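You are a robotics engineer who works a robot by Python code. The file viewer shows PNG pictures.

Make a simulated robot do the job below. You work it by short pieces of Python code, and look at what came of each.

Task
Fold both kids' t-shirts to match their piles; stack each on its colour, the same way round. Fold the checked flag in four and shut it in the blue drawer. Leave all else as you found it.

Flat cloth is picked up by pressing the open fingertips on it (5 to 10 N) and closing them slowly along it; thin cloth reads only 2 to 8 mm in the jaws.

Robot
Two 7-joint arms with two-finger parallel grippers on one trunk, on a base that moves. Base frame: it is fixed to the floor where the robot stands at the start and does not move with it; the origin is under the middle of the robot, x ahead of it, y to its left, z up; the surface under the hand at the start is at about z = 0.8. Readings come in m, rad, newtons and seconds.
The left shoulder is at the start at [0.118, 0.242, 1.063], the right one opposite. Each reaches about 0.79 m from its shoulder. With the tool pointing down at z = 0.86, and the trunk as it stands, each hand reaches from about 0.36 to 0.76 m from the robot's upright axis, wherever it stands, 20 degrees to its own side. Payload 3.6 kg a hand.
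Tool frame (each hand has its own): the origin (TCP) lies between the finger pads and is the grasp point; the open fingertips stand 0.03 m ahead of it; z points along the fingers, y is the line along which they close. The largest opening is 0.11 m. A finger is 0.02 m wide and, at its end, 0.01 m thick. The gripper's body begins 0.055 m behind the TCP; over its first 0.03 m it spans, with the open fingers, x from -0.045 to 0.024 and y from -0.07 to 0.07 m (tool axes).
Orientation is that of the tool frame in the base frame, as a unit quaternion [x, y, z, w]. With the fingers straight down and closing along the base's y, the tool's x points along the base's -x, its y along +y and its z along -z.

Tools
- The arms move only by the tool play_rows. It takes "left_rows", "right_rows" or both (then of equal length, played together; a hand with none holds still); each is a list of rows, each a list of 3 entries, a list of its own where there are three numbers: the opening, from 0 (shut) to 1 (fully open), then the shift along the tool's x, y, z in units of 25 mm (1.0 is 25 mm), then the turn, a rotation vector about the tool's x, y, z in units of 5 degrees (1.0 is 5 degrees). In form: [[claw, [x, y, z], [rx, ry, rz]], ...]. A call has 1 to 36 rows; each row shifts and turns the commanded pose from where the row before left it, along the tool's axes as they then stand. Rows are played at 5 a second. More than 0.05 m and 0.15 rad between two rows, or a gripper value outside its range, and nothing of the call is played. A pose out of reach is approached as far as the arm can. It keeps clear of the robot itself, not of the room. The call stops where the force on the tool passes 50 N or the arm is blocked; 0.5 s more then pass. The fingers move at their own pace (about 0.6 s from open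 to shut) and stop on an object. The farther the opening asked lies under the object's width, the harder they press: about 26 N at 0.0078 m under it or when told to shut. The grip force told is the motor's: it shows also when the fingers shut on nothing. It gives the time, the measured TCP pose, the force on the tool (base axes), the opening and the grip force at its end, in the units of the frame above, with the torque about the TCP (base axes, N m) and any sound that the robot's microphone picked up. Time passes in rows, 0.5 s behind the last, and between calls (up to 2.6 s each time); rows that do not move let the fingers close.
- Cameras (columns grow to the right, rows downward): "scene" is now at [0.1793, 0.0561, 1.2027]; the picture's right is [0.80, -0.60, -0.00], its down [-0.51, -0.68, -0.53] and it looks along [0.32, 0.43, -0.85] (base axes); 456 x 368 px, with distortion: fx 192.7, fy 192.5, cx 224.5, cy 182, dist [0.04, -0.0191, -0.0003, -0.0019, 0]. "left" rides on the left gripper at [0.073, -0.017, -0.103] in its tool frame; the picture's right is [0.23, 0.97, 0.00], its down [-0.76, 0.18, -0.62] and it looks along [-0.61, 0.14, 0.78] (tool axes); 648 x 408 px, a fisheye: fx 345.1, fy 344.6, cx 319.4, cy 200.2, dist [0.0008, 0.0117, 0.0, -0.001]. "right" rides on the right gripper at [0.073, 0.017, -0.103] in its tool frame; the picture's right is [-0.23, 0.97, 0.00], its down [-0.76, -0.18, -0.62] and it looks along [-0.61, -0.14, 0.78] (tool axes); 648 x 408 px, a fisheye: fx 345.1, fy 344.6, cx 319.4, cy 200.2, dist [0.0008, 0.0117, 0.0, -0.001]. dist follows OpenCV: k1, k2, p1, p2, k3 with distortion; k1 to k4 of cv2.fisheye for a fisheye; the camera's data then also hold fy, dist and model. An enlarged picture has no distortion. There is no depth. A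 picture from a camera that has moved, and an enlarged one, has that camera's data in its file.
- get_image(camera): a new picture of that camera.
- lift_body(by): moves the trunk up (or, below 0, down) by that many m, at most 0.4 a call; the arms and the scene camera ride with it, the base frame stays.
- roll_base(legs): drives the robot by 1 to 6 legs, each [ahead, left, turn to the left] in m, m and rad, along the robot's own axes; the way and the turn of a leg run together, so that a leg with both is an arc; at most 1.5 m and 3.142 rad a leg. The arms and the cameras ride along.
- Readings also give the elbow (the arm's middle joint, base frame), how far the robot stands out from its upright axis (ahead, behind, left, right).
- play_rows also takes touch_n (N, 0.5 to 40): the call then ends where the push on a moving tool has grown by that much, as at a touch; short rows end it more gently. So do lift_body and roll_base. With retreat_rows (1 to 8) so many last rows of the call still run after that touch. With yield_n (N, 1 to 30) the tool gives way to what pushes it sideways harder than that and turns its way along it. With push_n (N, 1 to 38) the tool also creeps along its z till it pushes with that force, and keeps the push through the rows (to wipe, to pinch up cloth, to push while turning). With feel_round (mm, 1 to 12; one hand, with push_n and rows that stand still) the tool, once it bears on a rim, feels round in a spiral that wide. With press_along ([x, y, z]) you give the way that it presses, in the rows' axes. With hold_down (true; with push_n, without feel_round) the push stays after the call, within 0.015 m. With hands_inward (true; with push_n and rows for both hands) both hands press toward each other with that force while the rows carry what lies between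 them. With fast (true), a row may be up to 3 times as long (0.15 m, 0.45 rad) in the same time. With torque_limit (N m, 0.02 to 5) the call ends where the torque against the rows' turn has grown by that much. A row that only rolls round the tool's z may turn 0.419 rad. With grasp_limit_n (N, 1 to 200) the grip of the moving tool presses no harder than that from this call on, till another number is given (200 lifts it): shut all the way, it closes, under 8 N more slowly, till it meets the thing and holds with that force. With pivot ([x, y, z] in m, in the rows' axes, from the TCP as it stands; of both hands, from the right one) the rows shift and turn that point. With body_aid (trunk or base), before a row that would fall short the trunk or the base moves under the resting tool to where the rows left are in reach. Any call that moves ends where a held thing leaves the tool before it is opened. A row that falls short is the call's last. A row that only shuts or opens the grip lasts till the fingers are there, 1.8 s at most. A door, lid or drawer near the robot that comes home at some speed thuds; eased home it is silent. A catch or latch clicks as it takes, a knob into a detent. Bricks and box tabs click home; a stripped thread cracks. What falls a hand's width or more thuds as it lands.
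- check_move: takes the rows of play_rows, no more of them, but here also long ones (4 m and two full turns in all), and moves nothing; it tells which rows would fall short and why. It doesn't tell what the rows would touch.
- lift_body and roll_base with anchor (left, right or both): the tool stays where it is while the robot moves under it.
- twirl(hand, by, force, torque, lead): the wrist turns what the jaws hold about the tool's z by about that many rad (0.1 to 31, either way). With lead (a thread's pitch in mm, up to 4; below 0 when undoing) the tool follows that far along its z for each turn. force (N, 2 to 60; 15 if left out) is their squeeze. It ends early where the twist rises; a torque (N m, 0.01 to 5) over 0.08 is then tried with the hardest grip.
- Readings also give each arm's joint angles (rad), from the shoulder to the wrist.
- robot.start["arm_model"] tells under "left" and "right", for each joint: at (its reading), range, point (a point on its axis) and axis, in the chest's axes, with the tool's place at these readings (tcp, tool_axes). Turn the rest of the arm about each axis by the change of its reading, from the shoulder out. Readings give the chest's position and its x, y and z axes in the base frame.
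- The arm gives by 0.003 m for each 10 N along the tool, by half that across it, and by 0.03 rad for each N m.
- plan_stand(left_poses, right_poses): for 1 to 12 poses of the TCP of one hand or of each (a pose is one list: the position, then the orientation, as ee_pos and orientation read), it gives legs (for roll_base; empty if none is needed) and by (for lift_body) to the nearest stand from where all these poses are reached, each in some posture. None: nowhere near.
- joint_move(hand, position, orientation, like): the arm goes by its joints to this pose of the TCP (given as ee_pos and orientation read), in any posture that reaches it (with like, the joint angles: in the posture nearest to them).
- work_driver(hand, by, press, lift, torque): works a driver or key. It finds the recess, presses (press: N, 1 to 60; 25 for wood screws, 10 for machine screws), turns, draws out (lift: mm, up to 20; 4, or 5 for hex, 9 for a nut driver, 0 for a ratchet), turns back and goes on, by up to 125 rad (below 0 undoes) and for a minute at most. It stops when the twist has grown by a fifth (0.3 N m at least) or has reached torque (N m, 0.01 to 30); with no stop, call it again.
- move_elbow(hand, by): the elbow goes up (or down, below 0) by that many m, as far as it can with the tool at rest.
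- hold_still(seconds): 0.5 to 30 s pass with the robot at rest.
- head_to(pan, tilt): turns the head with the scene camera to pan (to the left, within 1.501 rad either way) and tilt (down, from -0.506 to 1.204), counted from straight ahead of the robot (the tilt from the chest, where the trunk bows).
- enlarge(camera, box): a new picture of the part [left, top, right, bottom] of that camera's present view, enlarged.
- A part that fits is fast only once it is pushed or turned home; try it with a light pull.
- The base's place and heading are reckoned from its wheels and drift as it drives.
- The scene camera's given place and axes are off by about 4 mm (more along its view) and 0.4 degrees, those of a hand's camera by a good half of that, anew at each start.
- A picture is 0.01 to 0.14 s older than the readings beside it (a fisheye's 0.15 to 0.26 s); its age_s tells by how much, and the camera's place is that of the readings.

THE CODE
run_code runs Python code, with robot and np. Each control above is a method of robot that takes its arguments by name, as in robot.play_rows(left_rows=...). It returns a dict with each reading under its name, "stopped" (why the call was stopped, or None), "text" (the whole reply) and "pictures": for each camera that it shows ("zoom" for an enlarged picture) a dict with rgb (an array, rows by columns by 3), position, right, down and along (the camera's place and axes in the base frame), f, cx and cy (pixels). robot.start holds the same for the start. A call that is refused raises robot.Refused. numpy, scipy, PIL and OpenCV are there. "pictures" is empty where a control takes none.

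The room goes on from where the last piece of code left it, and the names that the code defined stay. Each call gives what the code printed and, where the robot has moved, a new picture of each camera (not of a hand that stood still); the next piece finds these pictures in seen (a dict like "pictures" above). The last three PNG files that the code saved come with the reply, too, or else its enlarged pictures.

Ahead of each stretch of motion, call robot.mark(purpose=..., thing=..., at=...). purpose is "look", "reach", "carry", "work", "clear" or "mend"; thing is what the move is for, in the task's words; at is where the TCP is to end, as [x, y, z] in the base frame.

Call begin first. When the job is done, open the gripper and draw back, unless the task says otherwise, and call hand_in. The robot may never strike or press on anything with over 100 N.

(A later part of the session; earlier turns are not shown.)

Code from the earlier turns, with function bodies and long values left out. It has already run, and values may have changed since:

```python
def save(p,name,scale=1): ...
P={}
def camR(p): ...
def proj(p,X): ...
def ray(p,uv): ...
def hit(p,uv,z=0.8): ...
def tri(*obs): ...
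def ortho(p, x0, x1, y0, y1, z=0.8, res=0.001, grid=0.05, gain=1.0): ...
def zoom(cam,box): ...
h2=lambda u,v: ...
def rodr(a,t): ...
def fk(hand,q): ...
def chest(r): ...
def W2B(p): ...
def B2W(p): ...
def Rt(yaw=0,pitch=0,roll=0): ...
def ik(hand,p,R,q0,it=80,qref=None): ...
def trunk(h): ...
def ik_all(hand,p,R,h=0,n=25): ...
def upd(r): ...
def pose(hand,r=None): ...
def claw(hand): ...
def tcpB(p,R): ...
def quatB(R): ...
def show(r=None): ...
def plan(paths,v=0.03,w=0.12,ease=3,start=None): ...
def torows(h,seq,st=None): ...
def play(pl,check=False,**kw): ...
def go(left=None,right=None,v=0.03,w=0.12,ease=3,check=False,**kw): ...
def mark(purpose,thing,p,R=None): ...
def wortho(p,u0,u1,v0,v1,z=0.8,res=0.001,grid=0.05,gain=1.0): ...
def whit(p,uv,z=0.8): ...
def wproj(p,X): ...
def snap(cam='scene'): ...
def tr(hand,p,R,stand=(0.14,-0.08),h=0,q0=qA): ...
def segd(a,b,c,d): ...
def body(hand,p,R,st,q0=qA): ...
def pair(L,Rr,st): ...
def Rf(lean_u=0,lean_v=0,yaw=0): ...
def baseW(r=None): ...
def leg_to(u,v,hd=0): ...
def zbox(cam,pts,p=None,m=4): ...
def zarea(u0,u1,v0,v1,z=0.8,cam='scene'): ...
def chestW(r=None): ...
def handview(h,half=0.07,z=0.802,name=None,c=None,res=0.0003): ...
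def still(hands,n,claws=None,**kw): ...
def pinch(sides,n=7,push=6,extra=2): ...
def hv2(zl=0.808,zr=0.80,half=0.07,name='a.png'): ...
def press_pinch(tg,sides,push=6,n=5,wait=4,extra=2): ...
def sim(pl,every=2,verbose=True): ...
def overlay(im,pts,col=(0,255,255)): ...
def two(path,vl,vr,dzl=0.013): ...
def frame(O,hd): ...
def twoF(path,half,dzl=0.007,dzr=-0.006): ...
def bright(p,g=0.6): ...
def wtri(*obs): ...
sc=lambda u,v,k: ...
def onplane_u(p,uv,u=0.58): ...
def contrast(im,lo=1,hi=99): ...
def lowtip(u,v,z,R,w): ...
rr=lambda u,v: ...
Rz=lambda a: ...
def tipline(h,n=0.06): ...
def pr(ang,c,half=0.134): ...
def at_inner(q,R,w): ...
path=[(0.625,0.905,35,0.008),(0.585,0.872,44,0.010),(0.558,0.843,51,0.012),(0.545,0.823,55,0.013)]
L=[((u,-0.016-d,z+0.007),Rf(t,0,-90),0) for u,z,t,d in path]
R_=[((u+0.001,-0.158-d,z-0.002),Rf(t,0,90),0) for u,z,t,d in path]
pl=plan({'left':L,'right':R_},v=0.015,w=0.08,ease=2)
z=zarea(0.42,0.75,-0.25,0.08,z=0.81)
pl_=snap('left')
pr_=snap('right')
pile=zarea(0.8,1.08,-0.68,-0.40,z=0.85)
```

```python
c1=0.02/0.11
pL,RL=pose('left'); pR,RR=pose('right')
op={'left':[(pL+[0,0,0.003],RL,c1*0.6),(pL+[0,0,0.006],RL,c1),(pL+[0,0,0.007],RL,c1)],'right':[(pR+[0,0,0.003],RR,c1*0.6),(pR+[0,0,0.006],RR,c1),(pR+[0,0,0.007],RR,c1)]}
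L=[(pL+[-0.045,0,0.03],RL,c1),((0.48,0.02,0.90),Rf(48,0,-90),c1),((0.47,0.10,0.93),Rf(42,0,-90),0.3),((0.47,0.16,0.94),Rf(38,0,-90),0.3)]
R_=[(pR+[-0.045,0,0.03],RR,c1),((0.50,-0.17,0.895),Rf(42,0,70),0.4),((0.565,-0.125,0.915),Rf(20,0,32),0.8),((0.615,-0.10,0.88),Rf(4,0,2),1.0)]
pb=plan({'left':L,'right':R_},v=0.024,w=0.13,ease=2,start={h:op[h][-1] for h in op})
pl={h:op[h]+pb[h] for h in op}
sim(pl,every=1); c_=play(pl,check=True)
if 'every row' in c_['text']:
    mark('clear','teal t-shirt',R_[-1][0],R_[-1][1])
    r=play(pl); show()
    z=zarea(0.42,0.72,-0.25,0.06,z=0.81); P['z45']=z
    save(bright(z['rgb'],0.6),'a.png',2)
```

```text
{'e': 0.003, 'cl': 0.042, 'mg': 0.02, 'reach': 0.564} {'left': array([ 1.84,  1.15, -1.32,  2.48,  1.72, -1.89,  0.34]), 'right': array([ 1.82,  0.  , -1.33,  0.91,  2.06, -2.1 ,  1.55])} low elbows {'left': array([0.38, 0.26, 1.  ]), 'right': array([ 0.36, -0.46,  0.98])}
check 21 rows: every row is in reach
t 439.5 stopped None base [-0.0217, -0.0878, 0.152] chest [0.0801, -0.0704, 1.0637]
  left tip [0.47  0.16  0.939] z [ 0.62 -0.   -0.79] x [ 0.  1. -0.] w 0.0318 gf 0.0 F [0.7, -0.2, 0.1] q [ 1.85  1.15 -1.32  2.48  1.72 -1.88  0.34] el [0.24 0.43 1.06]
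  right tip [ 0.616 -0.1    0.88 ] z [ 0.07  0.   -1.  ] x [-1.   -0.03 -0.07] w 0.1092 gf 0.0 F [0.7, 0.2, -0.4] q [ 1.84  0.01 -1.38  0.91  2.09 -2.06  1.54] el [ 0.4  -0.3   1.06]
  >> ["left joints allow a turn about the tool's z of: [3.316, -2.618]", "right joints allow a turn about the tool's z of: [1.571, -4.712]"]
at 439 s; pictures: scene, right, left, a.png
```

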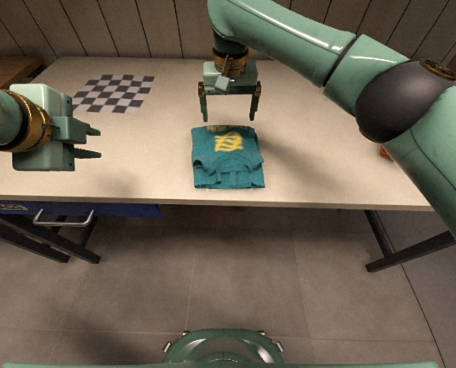

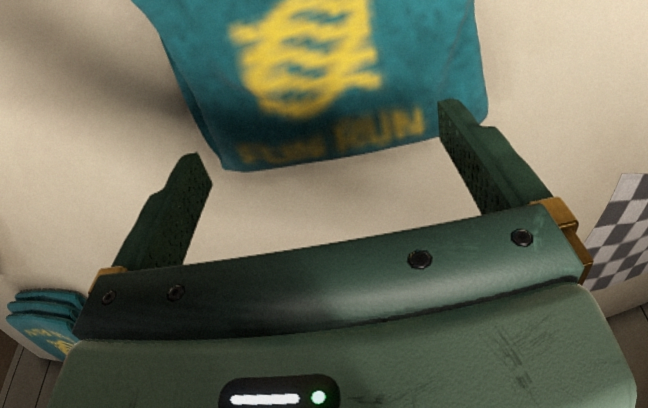

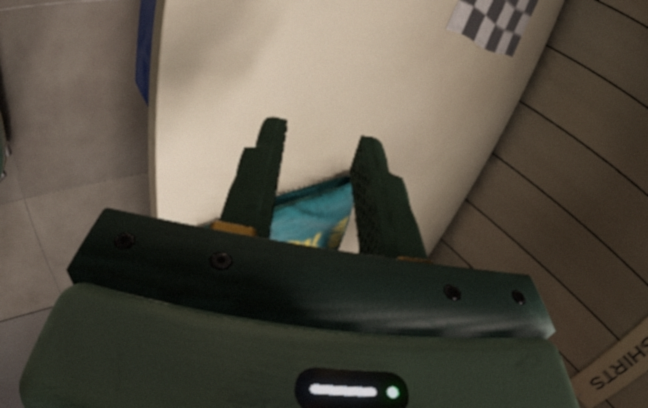

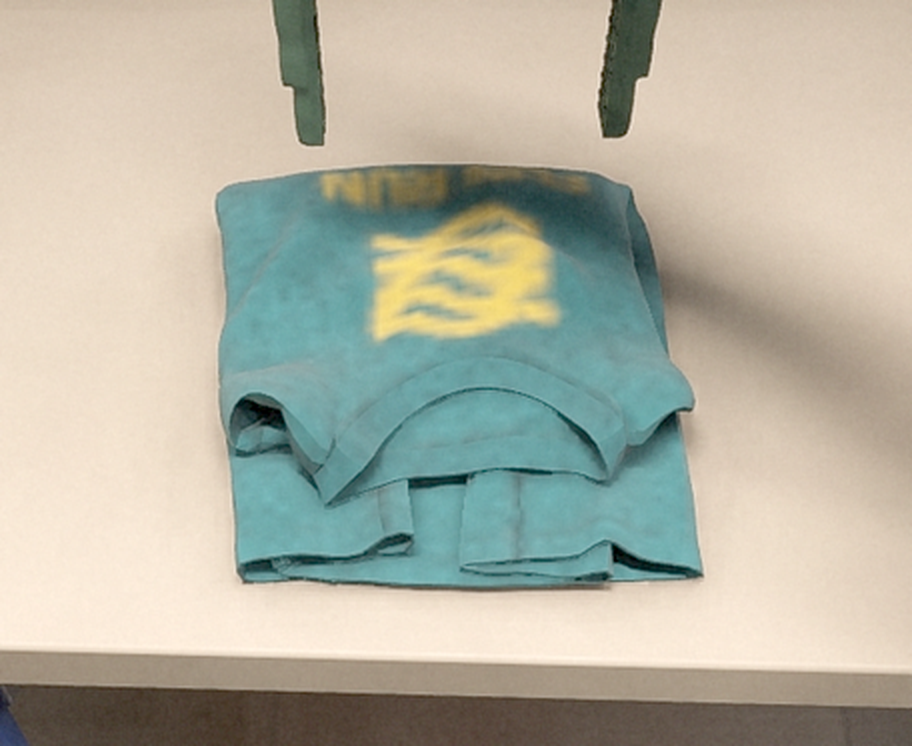

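```python
R0_=Rt(2)
R_=[((0.622,-0.094,0.84),R0_,1.0),((0.612,-0.094,0.817),R0_,1.0),((0.585,-0.095,0.813),R0_,1.0),((0.55,-0.096,0.812),R0_,1.0)]
pl=plan({'right':R_},v=0.012,w=0.1,ease=2); sim(pl)
mark('work','teal t-shirt',R_[-1][0],R0_)
r=play(pl); show()
z=zarea(0.42,0.72,-0.25,0.06,z=0.81); P['z46']=z
save(bright(z['rgb'],0.6),'a.png',2)
```

```text
{'e': 0.0, 'cl': 0.194, 'mg': 0.039, 'reach': 0.585} {'left': array([ 1.84,  1.15, -1.32,  2.47,  1.72, -1.88,  0.33]), 'right': array([ 1.72,  0.13, -1.44,  1.26,  2.07, -2.  ,  1.73])} low elbows {'left': array([0.24, 0.43, 1.06]), 'right': array([ 0.39, -0.34,  1.02])}
t 442.3 stopped None base [-0.0217, -0.0878, 0.152] chest [0.0802, -0.0704, 1.0637]
  left tip [0.47  0.16  0.939] z [ 0.62 -0.   -0.79] x [ 0.  1. -0.] w 0.0318 gf 0.1 F [0.7, 0.0, 0.2] q [ 1.85  1.15 -1.32  2.48  1.72 -1.88  0.34] el [0.24 0.43 1.06]
  right tip [ 0.551 -0.096  0.812] z [ 0.    0.01 -1.  ] x [-1.   -0.03 -0.  ] w 0.1092 gf 0.3 F [0.7, 0.5, -0.2] q [ 1.72  0.14 -1.44  1.26  2.06 -1.99  1.73] el [ 0.39 -0.34  1.02]
  >> ["right joints allow a turn about the tool's z of: [1.92, -5.061]"]
at 442 s; pictures: scene, right, a.png
```

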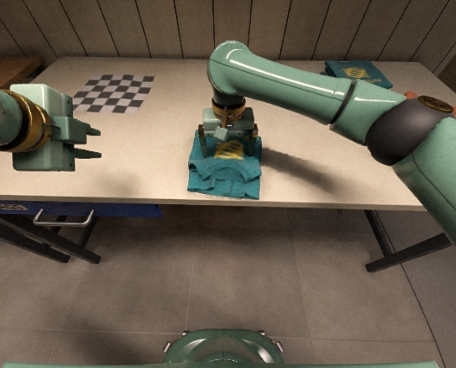

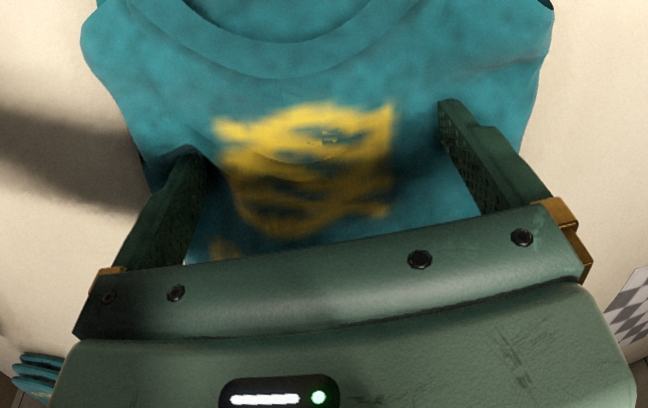

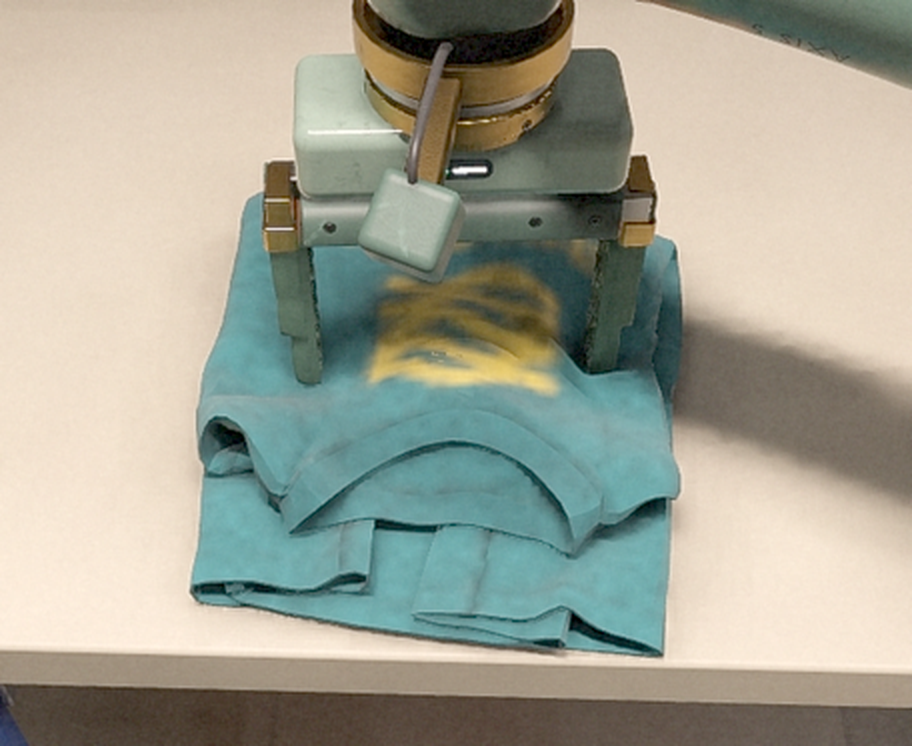

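```python
z=P['z46']
for n,uv,zz in [('hemL',(192,598),0.803),('hemR',(663,655),0.803),('crL',(258,195),0.833),('crR',(680,262),0.81),('colL',(290,530),0.81),('colR',(570,553),0.812),('shL',(205,470),0.812),('shR',(680,495),0.822),('edge',(100,652),0.8),('edge',(850,670),0.8)]:
    print(n,whit(z,np.array(uv)/2,zz).round(3))
pl_=snap('left'); save(bright(pl_['rgb'],0.7),'b.png',1.5)
zz=zoom('left',[240,150,380,260]); save(bright(zz['rgb'],0.6),'a.png',1.2)
```

```text
hemL [0.44  0.005 0.803]
hemR [ 0.414 -0.169  0.803]
crL [ 0.633 -0.009  0.833]
crR [ 0.614 -0.198  0.81 ]
colL [ 0.466 -0.031  0.81 ]
colR [ 0.453 -0.137  0.812]
shL [0.494 0.004 0.812]
shR [ 0.472 -0.179  0.822]
edge [0.419 0.037 0.8  ]
edge [ 0.408 -0.237  0.8  ]
at 442 s; pictures: b.png, a.png
```

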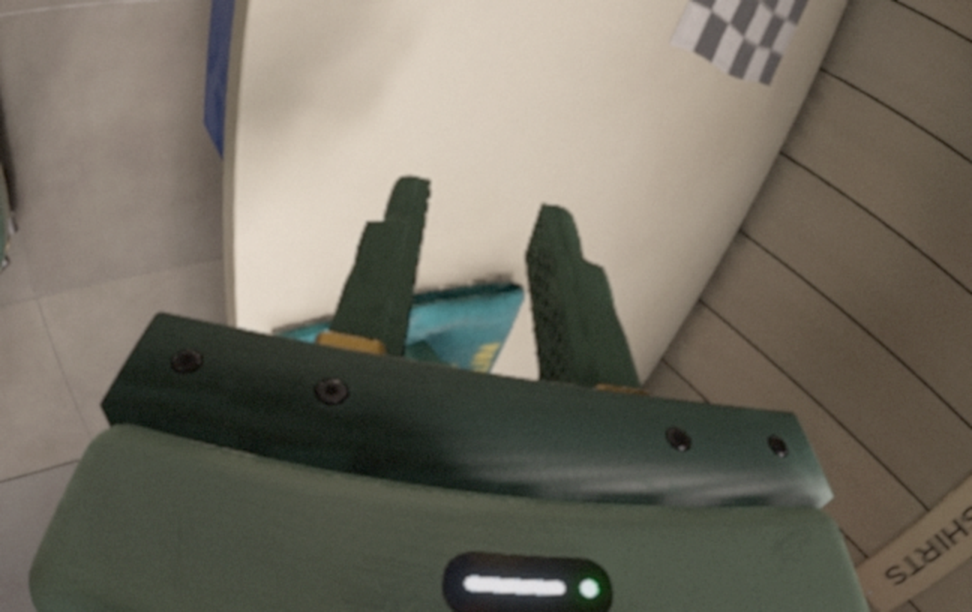

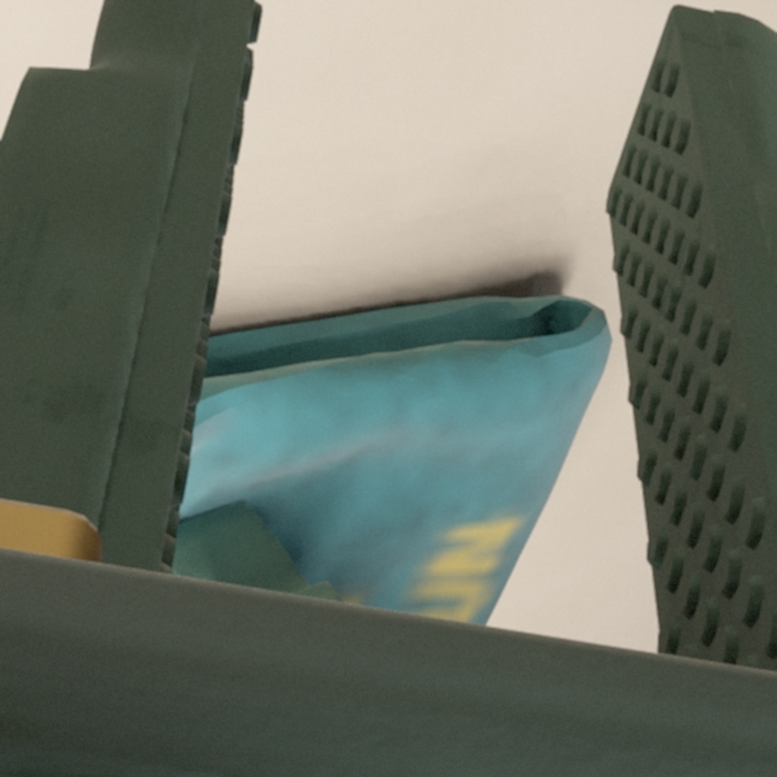

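```python
print('crL',wtri((z,np.array((252,200))/2),(zz,np.array((606,325))/1.2)))
print('hemL', whit(pl_,(182,221),0.803))
print('N', wtri((P['z45'],np.array((325,186))/2),(P['z44'],np.array((358,220))/2)))
save(wortho(z,0.39,0.70,-0.25,0.06,z=0.812,res=0.0004,gain=1.5),'a.png')
save(wortho(P['z_pile2'],0.78,1.09,-0.70,-0.39,z=0.855,res=0.0004,gain=1.5),'b.png')
```

```text
crL (array([ 0.645, -0.005,  0.828]), [array([-0.7, -6.5]), array([-20.5,  -5.6])])
hemL [ 0.453 -0.001  0.803]
N (array([ 0.205, -0.081,  1.182]), [array([1.9, 1. ]), array([-1.8, -0.9])])
at 442 s; pictures: a.png, b.png
```

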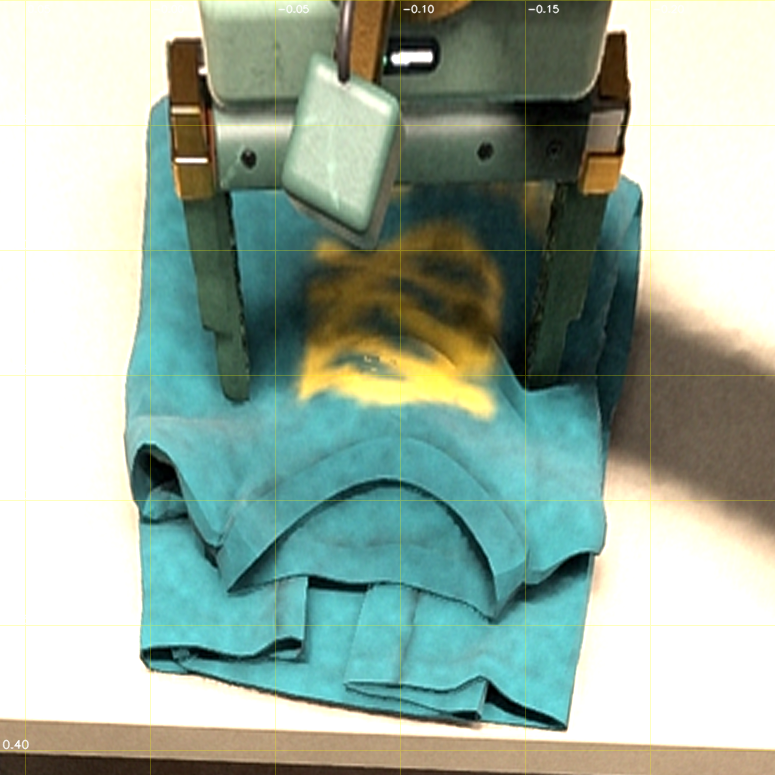

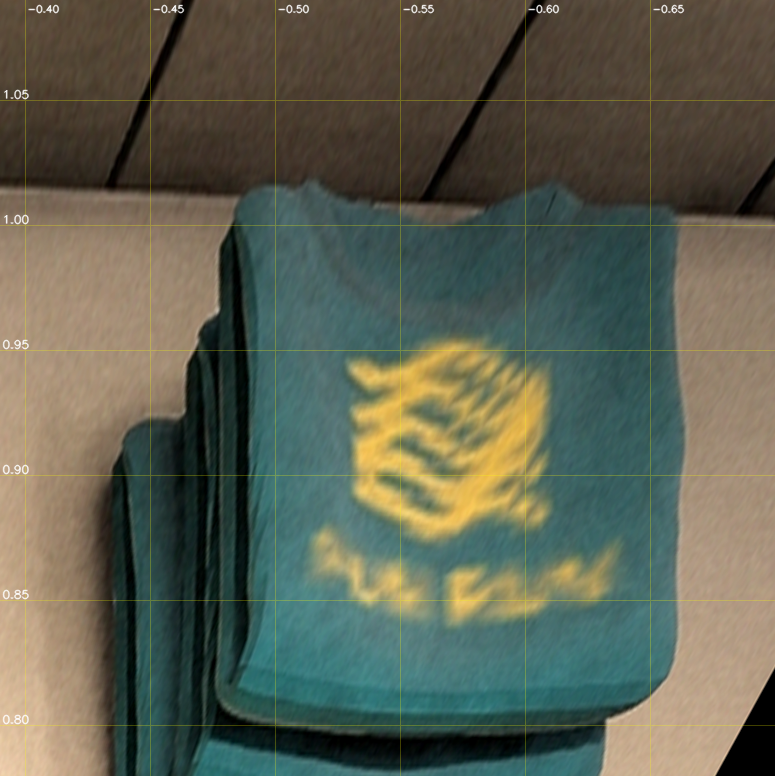

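```python
FP,FR=frame((0.427,-0.082),-7)
offL=np.array([0.008,-0.004,0])
RL=FR(-4,0,-90); RR=FR(-4,0,90)
L=[((0.49,0.13,0.93),Rf(30,0,-91),0.2),((0.54,0.06,0.895),Rf(12,0,-94),0.05),(FP(0.135,0.071,0.865)+offL,RL,0),(FP(0.135,0.068,0.835)+offL,RL,0)]
R_=[((0.553,-0.098,0.85),Rt(4),1.0),((0.553,-0.135,0.872),Rt(42),0.5),(FP(0.135,-0.069,0.86),RR,0),(FP(0.135,-0.067,0.829),RR,0)]
pl=plan({'left':L,'right':R_},v=0.024,w=0.13,ease=2)
sim(pl,every=1); c_=play(pl,check=True)
if 'every row' in c_['text']:
    mark('mend','teal t-shirt',R_[-1][0],RR)
    r=play(pl); show()
    z=zarea(0.40,0.70,-0.25,0.06,z=0.81); P['z47']=z
    save(bright(z['rgb'],0.6),'a.png',2)
    hv2(0.825,0.82,half=0.09,name='b.png')
```

```text
{'e': 0.0, 'cl': 0.032, 'mg': 0.064, 'reach': 0.541} {'left': array([ 1.79,  0.17, -1.47,  1.11,  2.22, -2.06, -0.05]), 'right': array([ 1.56,  0.25, -1.12,  1.32,  2.16, -2.4 ,  0.43])} low elbows {'left': array([0.4 , 0.18, 1.04]), 'right': array([ 0.38, -0.38,  0.98])}
check 16 rows: every row is in reach
t 446.0 stopped None base [-0.0217, -0.0878, 0.152] chest [0.0804, -0.0705, 1.0636]
  left tip [ 0.577 -0.035  0.835] z [-0.07  0.   -1.  ] x [ 0.12  0.99 -0.  ] w 0.0 gf 20.3 F [0.2, -0.3, 0.2] q [ 1.79  0.18 -1.47  1.12  2.22 -2.06 -0.04] el [0.4  0.18 1.04]
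  right tip [ 0.552 -0.165  0.829] z [-0.07  0.   -1.  ] x [-0.12 -0.99  0.01] w 0.0 gf 20.7 F [0.5, 0.5, 0.1] q [ 1.56  0.25 -1.12  1.32  2.17 -2.41  0.44] el [ 0.38 -0.38  0.98]
  >> ["left joints allow a turn about the tool's z of: [3.316, -3.491]", "right joints allow a turn about the tool's z of: [3.316, -3.665]"]
at 446 s; pictures: scene, right, left, a.png, b.png
```

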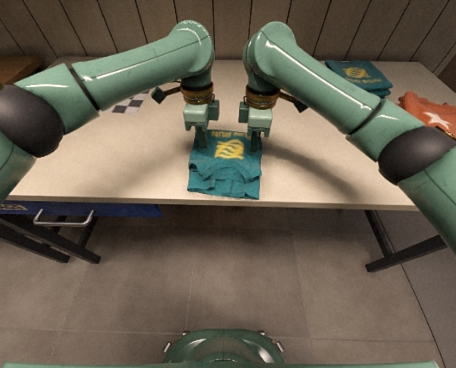

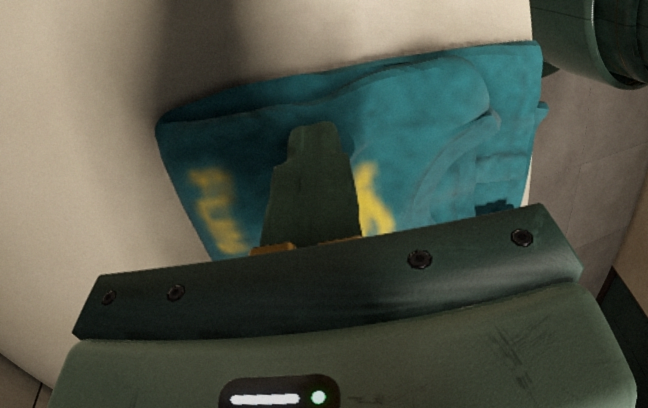

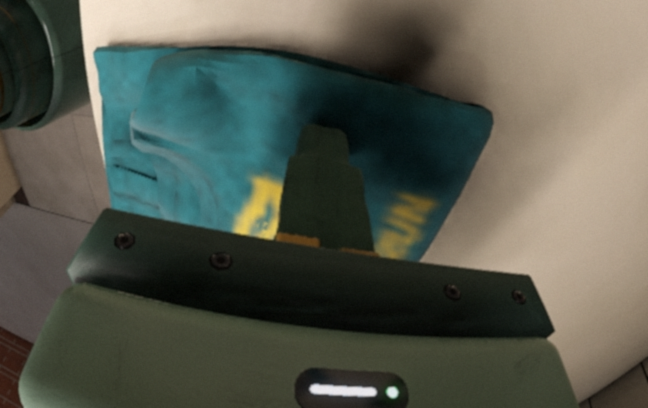

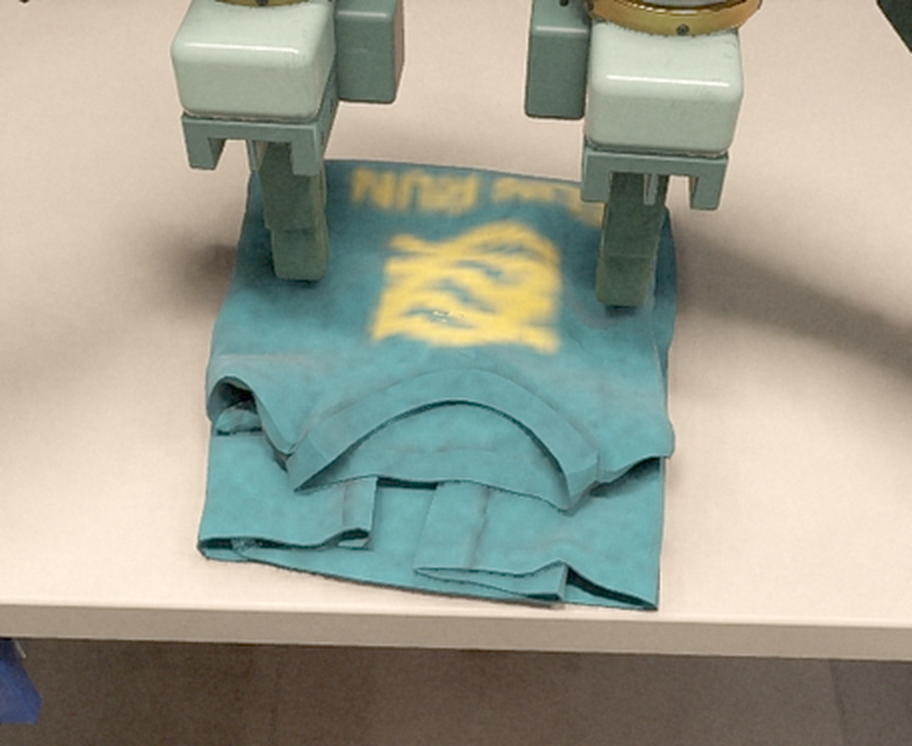

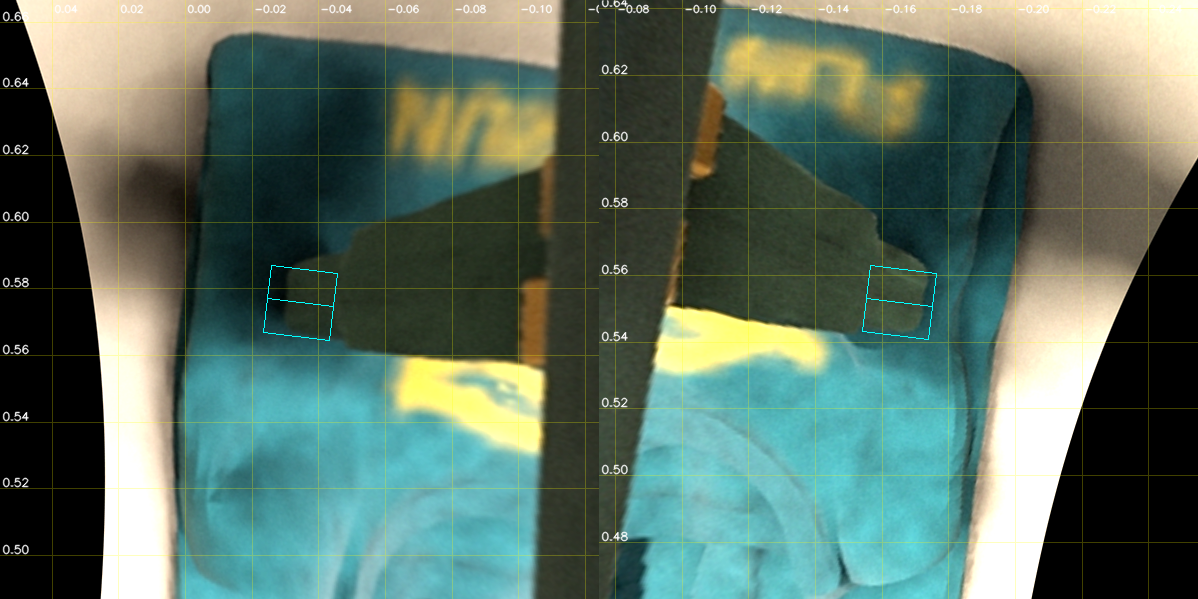

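```python
c=0.04/0.11
RL=FR(4,0,-90); RR=FR(4,0,90)
L=[((0.56,-0.032,0.852),FR(0,0,-90),0.1),((0.515,-0.025,0.858),RL,c),((0.497,-0.023,0.84),RL,c)]
R_=[((0.537,-0.164,0.846),FR(0,0,90),0.1),((0.494,-0.161,0.852),RR,c),((0.477,-0.159,0.833),RR,c)]
pl=plan({'left':L,'right':R_},v=0.016,w=0.1,ease=2)
sim(pl,every=1)
# feasibility of the whole re-lay
def relay(path):
    return ({'left':[(FP(s,0.067,z+0.007)+offL,FR(t,0,-90),0) for s,z,t in path],'right':[(FP(s,-0.069,z-0.002),FR(t,0,90),0) for s,z,t in path]})
path=[(0.08,0.81,4),(0.095,0.865,6),(0.135,0.92,10),(0.185,0.953,14),(0.135,0.93,26),(0.085,0.88,38),(0.055,0.84,45),(0.043,0.822,48)]
p2=plan(relay(path),v=0.016,w=0.08,start={h:pl[h][-1] for h in pl})
sim({h:pl[h]+p2[h] for h in pl},every=1)
c_=play({h:pl[h]+p2[h] for h in pl},check=True)
```

```text
{'e': 0.0, 'cl': 0.033, 'mg': 0.453, 'reach': 0.536} {'left': array([ 1.81,  0.41, -1.51,  1.74,  2.1 , -1.94,  0.27]), 'right': array([ 1.55,  0.39, -1.22,  1.83,  2.14, -2.35,  0.74])} low elbows {'left': array([0.4 , 0.18, 1.04]), 'right': array([ 0.37, -0.42,  0.98])}
{'e': 0.0, 'cl': 0.033, 'mg': 0.208, 'reach': 0.536} {'left': array([ 1.67,  0.5 , -1.71,  2.3 ,  1.13, -2.  ,  0.81]), 'right': array([ 1.46,  0.39, -1.58,  2.3 ,  1.42, -2.59,  1.26])} low elbows {'left': array([0.37, 0.28, 1.  ]), 'right': array([ 0.36, -0.42,  0.94])}
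check 39 rows: every row is in reach
at 446 s; pictures: scene
```

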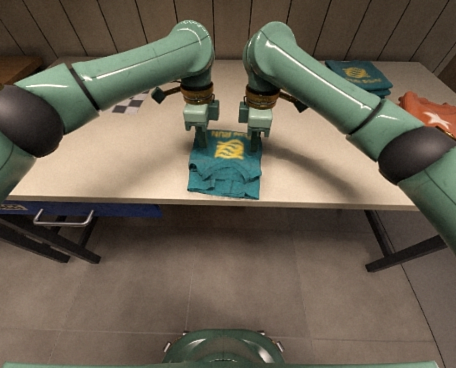

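```python
mark('mend','teal t-shirt',R_[-1][0],RR)
r=play(pl); show()
hv2(0.825,0.816,half=0.06,name='b.png')
z=zarea(0.40,0.62,-0.22,0.04,z=0.81)
save(bright(z['rgb'],0.6),'a.png',2)
```

```text
t 448.1 stopped None base [-0.0217, -0.0878, 0.152] chest [0.0803, -0.0705, 1.0638]
  left tip [ 0.497 -0.023  0.841] z [ 0.07 -0.01 -1.  ] x [0.12 0.99 0.  ] w 0.0393 gf 0.1 F [0.7, 0.0, 0.2] q [ 1.82  0.4  -1.52  1.73  2.11 -1.94  0.28] el [0.39 0.25 1.05]
  right tip [ 0.477 -0.159  0.833] z [ 0.07 -0.   -1.  ] x [-0.12 -0.99 -0.01] w 0.0393 gf 0.1 F [0.5, 0.0, -0.3] q [ 1.53  0.39 -1.2   1.83  2.14 -2.37  0.75] el [ 0.37 -0.42  0.97]
  >> ["left joints allow a turn about the tool's z of: [3.665, -3.491]", "right joints allow a turn about the tool's z of: [3.142, -4.014]"]
at 448 s; pictures: scene, right, left, b.png, a.png
```

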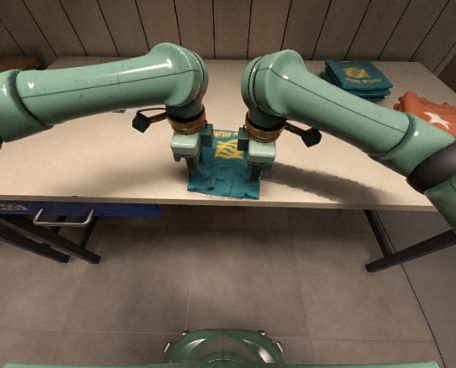

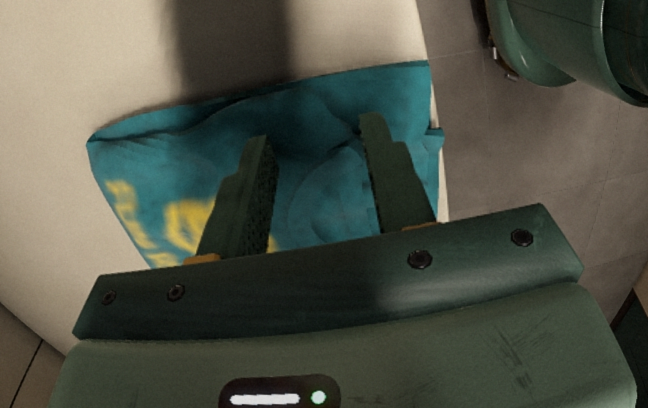

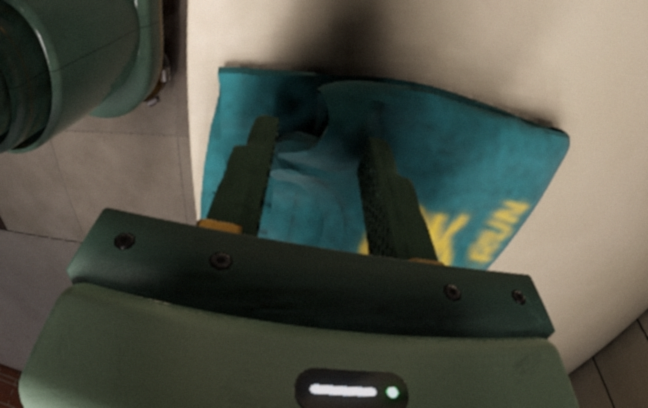

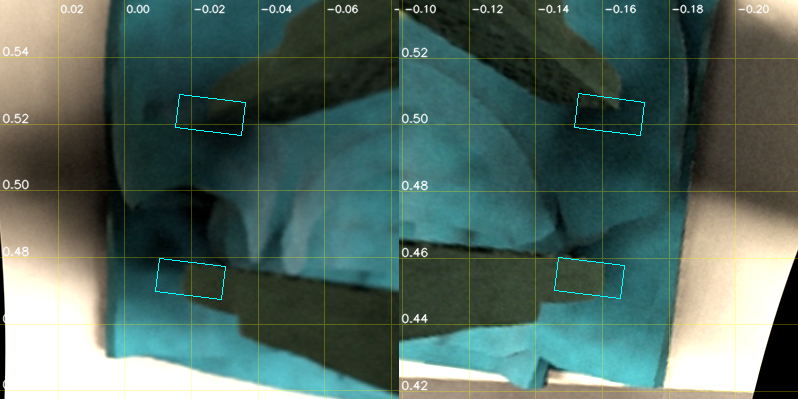

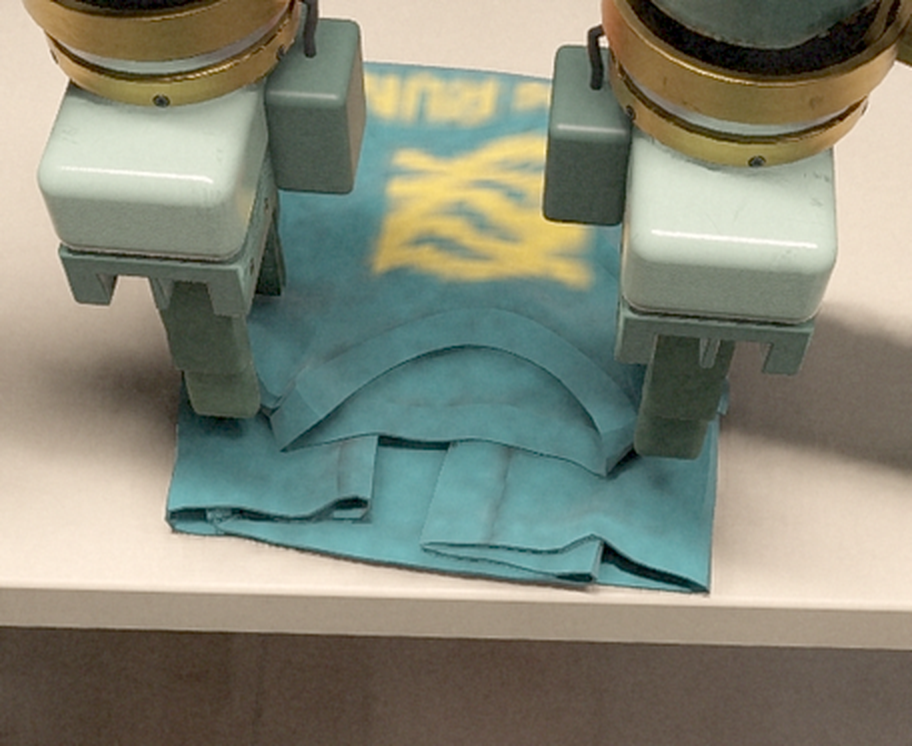

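```python
mark('mend','teal t-shirt',(0.492,-0.163,0.805),RR)
r=press_pinch({'left':((0.50,-0.022,0.816),RL),'right':((0.474,-0.161,0.809),RR)},{'left':1,'right':-1},n=7,wait=5,push=4)
show()
z=zarea(0.40,0.62,-0.22,0.04,z=0.81)
save(bright(z['rgb'],0.6),'a.png',2)
```

```text
t 452.4 stopped None base [-0.0217, -0.0878, 0.152] chest [0.0796, -0.0705, 1.0639]
  left tip [ 0.518 -0.025  0.812] z [ 0.07 -0.01 -1.  ] x [ 0.12  0.99 -0.  ] w 0.0084 gf 14.3 F [-1.0, -0.5, 4.2] q [ 1.74  0.38 -1.51  1.64  2.02 -1.9   0.18] el [0.39 0.24 1.03]
  right tip [ 0.492 -0.163  0.802] z [ 0.07 -0.01 -1.  ] x [-0.12 -0.99  0.  ] w 0.0039 gf 25.5 F [-0.4, 0.6, 3.4] q [ 1.45  0.38 -1.18  1.76  2.02 -2.33  0.65] el [ 0.36 -0.42  0.95]
  >> ["left joints allow a turn about the tool's z of: [3.491, -3.491]", "right joints allow a turn about the tool's z of: [2.618, -3.84]"]
at 453 s; pictures: scene, right, left, a.png
```

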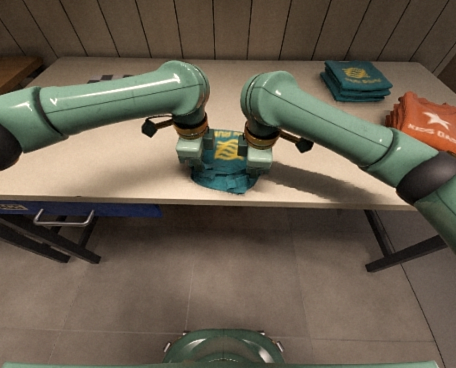

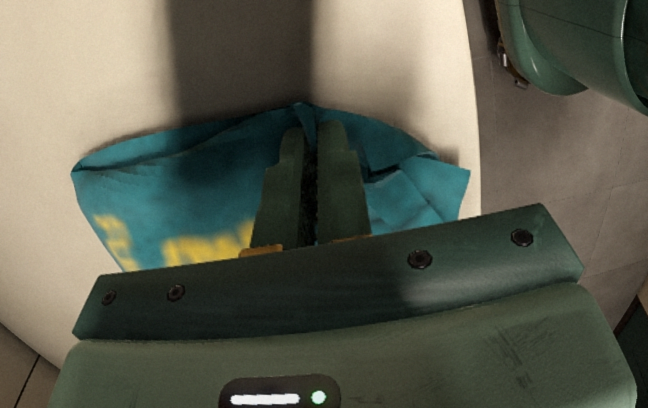

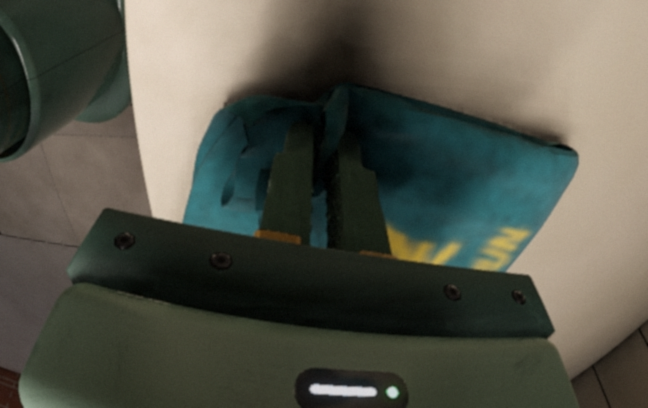

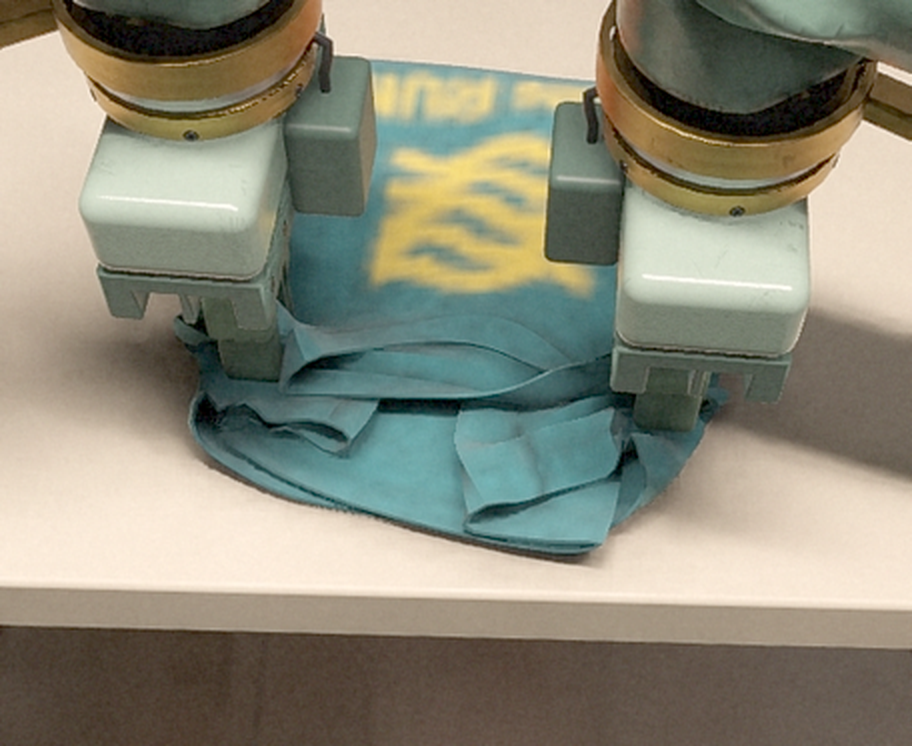

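```python
pL,_=pose('left'); pR,_=pose('right')
ws=list(np.linspace(0.012,0.046,8))
dL=-RL[:,1]*np.sign(RL[0,1]); dR=-RR[:,1]*np.sign(RR[0,1]); print(dL,dR)
seq={'left':[(pL,RL,0)]*2+[(pL+dL*(w-0.006)/2,RL,w/0.11) for w in ws],'right':[(pR,RR,0)]*2+[(pR+dR*(w-0.004)/2,RR,w/0.11) for w in ws]}
for h in seq: seq[h]+=[seq[h][-1]]*2
mark('mend','teal t-shirt',seq['right'][-1][0],RR)
r=play(seq,push_n=4); show()
z=zarea(0.40,0.62,-0.22,0.04,z=0.81)
save(bright(z['rgb'],0.6),'a.png',2)
```

```text
[-0.99   0.122 -0.07 ] [-0.99   0.122 -0.07 ]
t 456.6 stopped None base [-0.0217, -0.0878, 0.152] chest [0.0798, -0.0705, 1.0639]
  left tip [ 0.499 -0.023  0.811] z [ 0.07 -0.01 -1.  ] x [ 0.12  0.99 -0.  ] w 0.0456 gf 0.1 F [2.1, -0.1, 5.9] q [ 1.75  0.4  -1.53  1.73  2.02 -1.9   0.24] el [0.39 0.25 1.03]
  right tip [ 0.472 -0.161  0.8  ] z [ 0.07 -0.01 -1.  ] x [-0.13 -0.99  0.  ] w 0.0456 gf 0.1 F [0.9, 0.3, 4.1] q [ 1.45  0.4  -1.22  1.84  2.03 -2.31  0.71] el [ 0.36 -0.42  0.95]
  >> ["left joints allow a turn about the tool's z of: [3.665, -3.316]", "right joints allow a turn about the tool's z of: [2.443, -4.014]"]
at 458 s; pictures: scene, right, left, a.png
```

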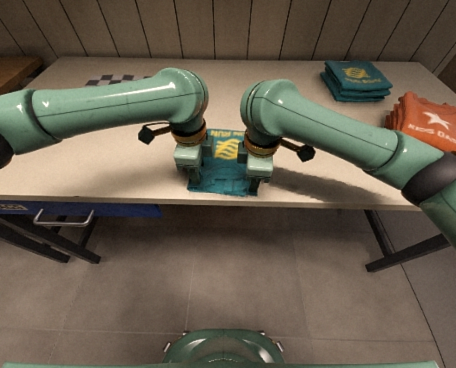

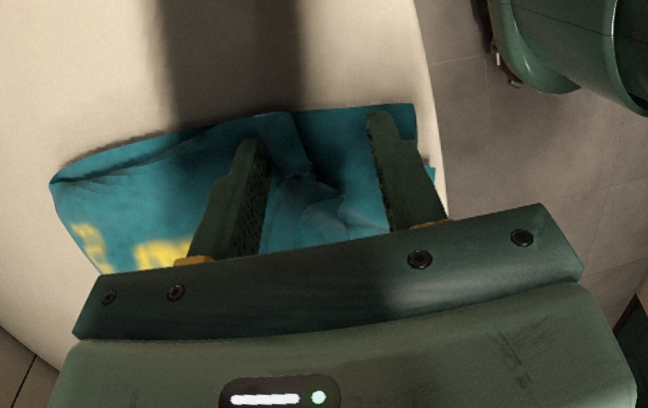

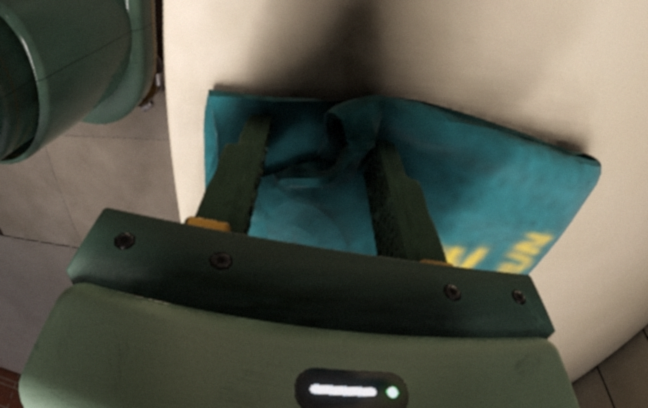

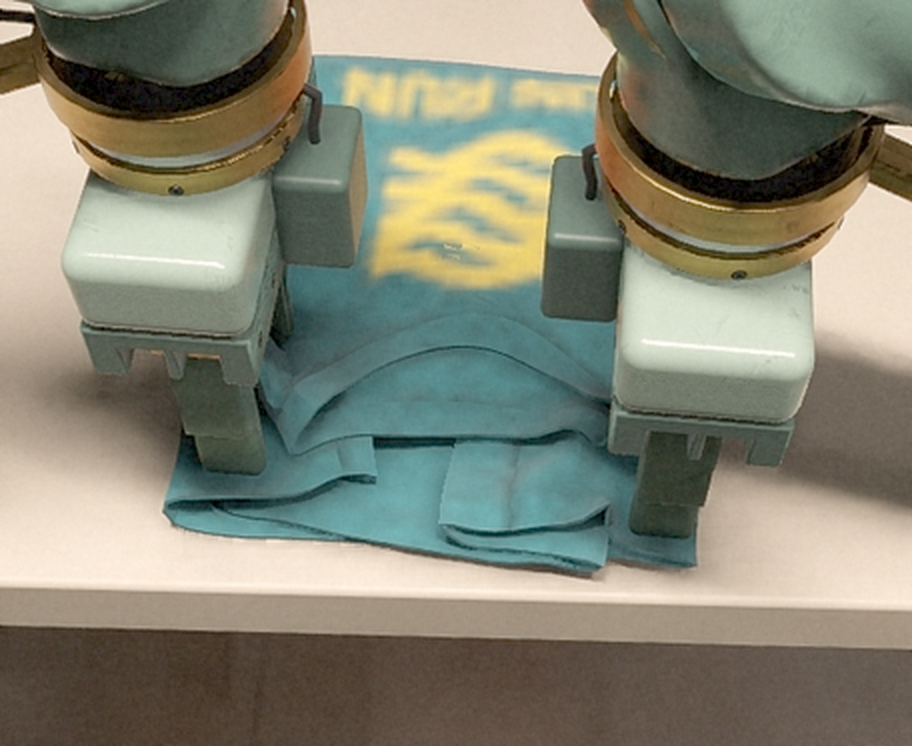

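```python
a=zoom('left',[235,70,415,200]); b=zoom('right',[215,85,405,215])
save(np.hstack([bright(a['rgb'],0.45),bright(b['rgb'],0.45)]),'a.png',1.2)
```

```text
at 461 s; pictures: a.png
```

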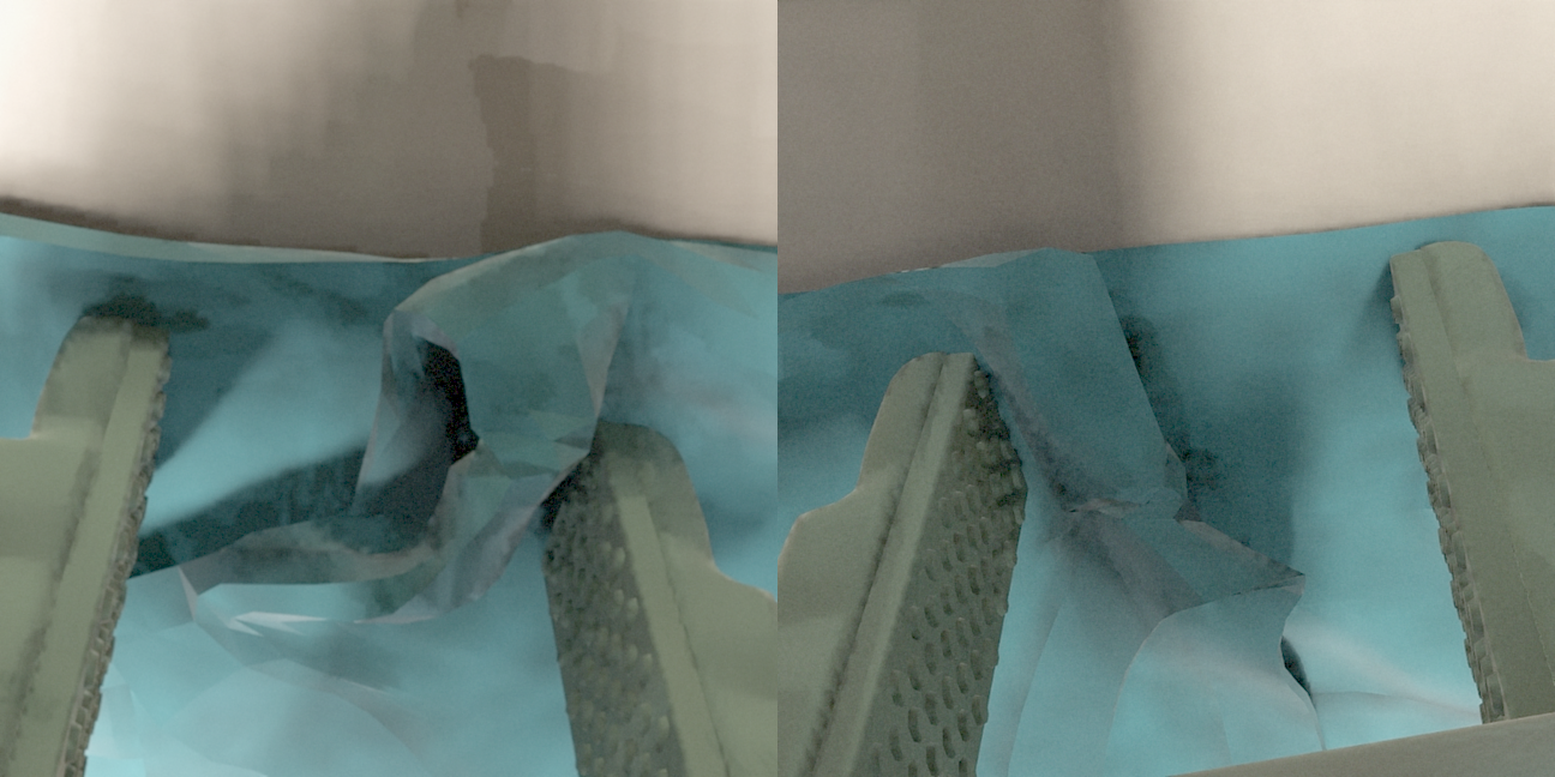

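```python
seq={}
for h,yaw,tilt,dz in (('left',-90,-3,0.0015),('right',90,-2,0.0003)):
    p,R=pose(h); w0=0.0456
    far=p+R[:,1]*np.sign(R[0,1])*w0/2+[0,0,dz]
    R2=FR(tilt,0,yaw); d=R2[:,1]*np.sign(R2[0,1])
    Rm=FR((tilt+4)/2,0,yaw); dm=Rm[:,1]*np.sign(Rm[0,1])
    s=[(far-dm*w0/2,Rm,w0/0.11),(far-d*w0/2,R2,w0/0.11),(far-d*w0/2,R2,w0/0.11)]
    for w in list(np.linspace(w0,0.012,7)[1:])+[0.0,0.0,0.0]:
        s.append((far-d*max(w,0.004)/2,R2,w/0.11))
    e=s[-1][0]
    s+=[(e+np.array([0.003,0,0.03])*f,R2,0) for f in (0.1,0.3,0.55,0.8,1.0)]
    seq[h]=s
mark('mend','teal t-shirt',seq['right'][-1][0],RR)
r=play(seq); show()
z=zarea(0.40,0.62,-0.22,0.04,z=0.81)
save(bright(z['rgb'],0.6),'a.png',2)
```

```text
t 465.3 stopped None base [-0.0217, -0.0878, 0.152] chest [0.0803, -0.0704, 1.0637]
  left tip [ 0.522 -0.025  0.842] z [-0.06  0.01 -1.  ] x [0.12 0.99 0.  ] w 0.0063 gf 13.6 F [0.2, 0.0, -0.3] q [ 1.83  0.32 -1.52  1.48  2.26 -2.01  0.14] el [0.39 0.23 1.05]
  right tip [ 0.495 -0.163  0.83 ] z [-0.03  0.01 -1.  ] x [-0.12 -0.99 -0.  ] w 0.0036 gf 6.9 F [0.3, 0.4, -0.4] q [ 1.56  0.37 -1.22  1.66  2.21 -2.33  0.62] el [ 0.37 -0.42  0.98]
  >> ["left joints allow a turn about the tool's z of: [3.665, -3.491]", "right joints allow a turn about the tool's z of: [3.316, -3.84]"]
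at 466 s; pictures: scene, right, left, a.png
```

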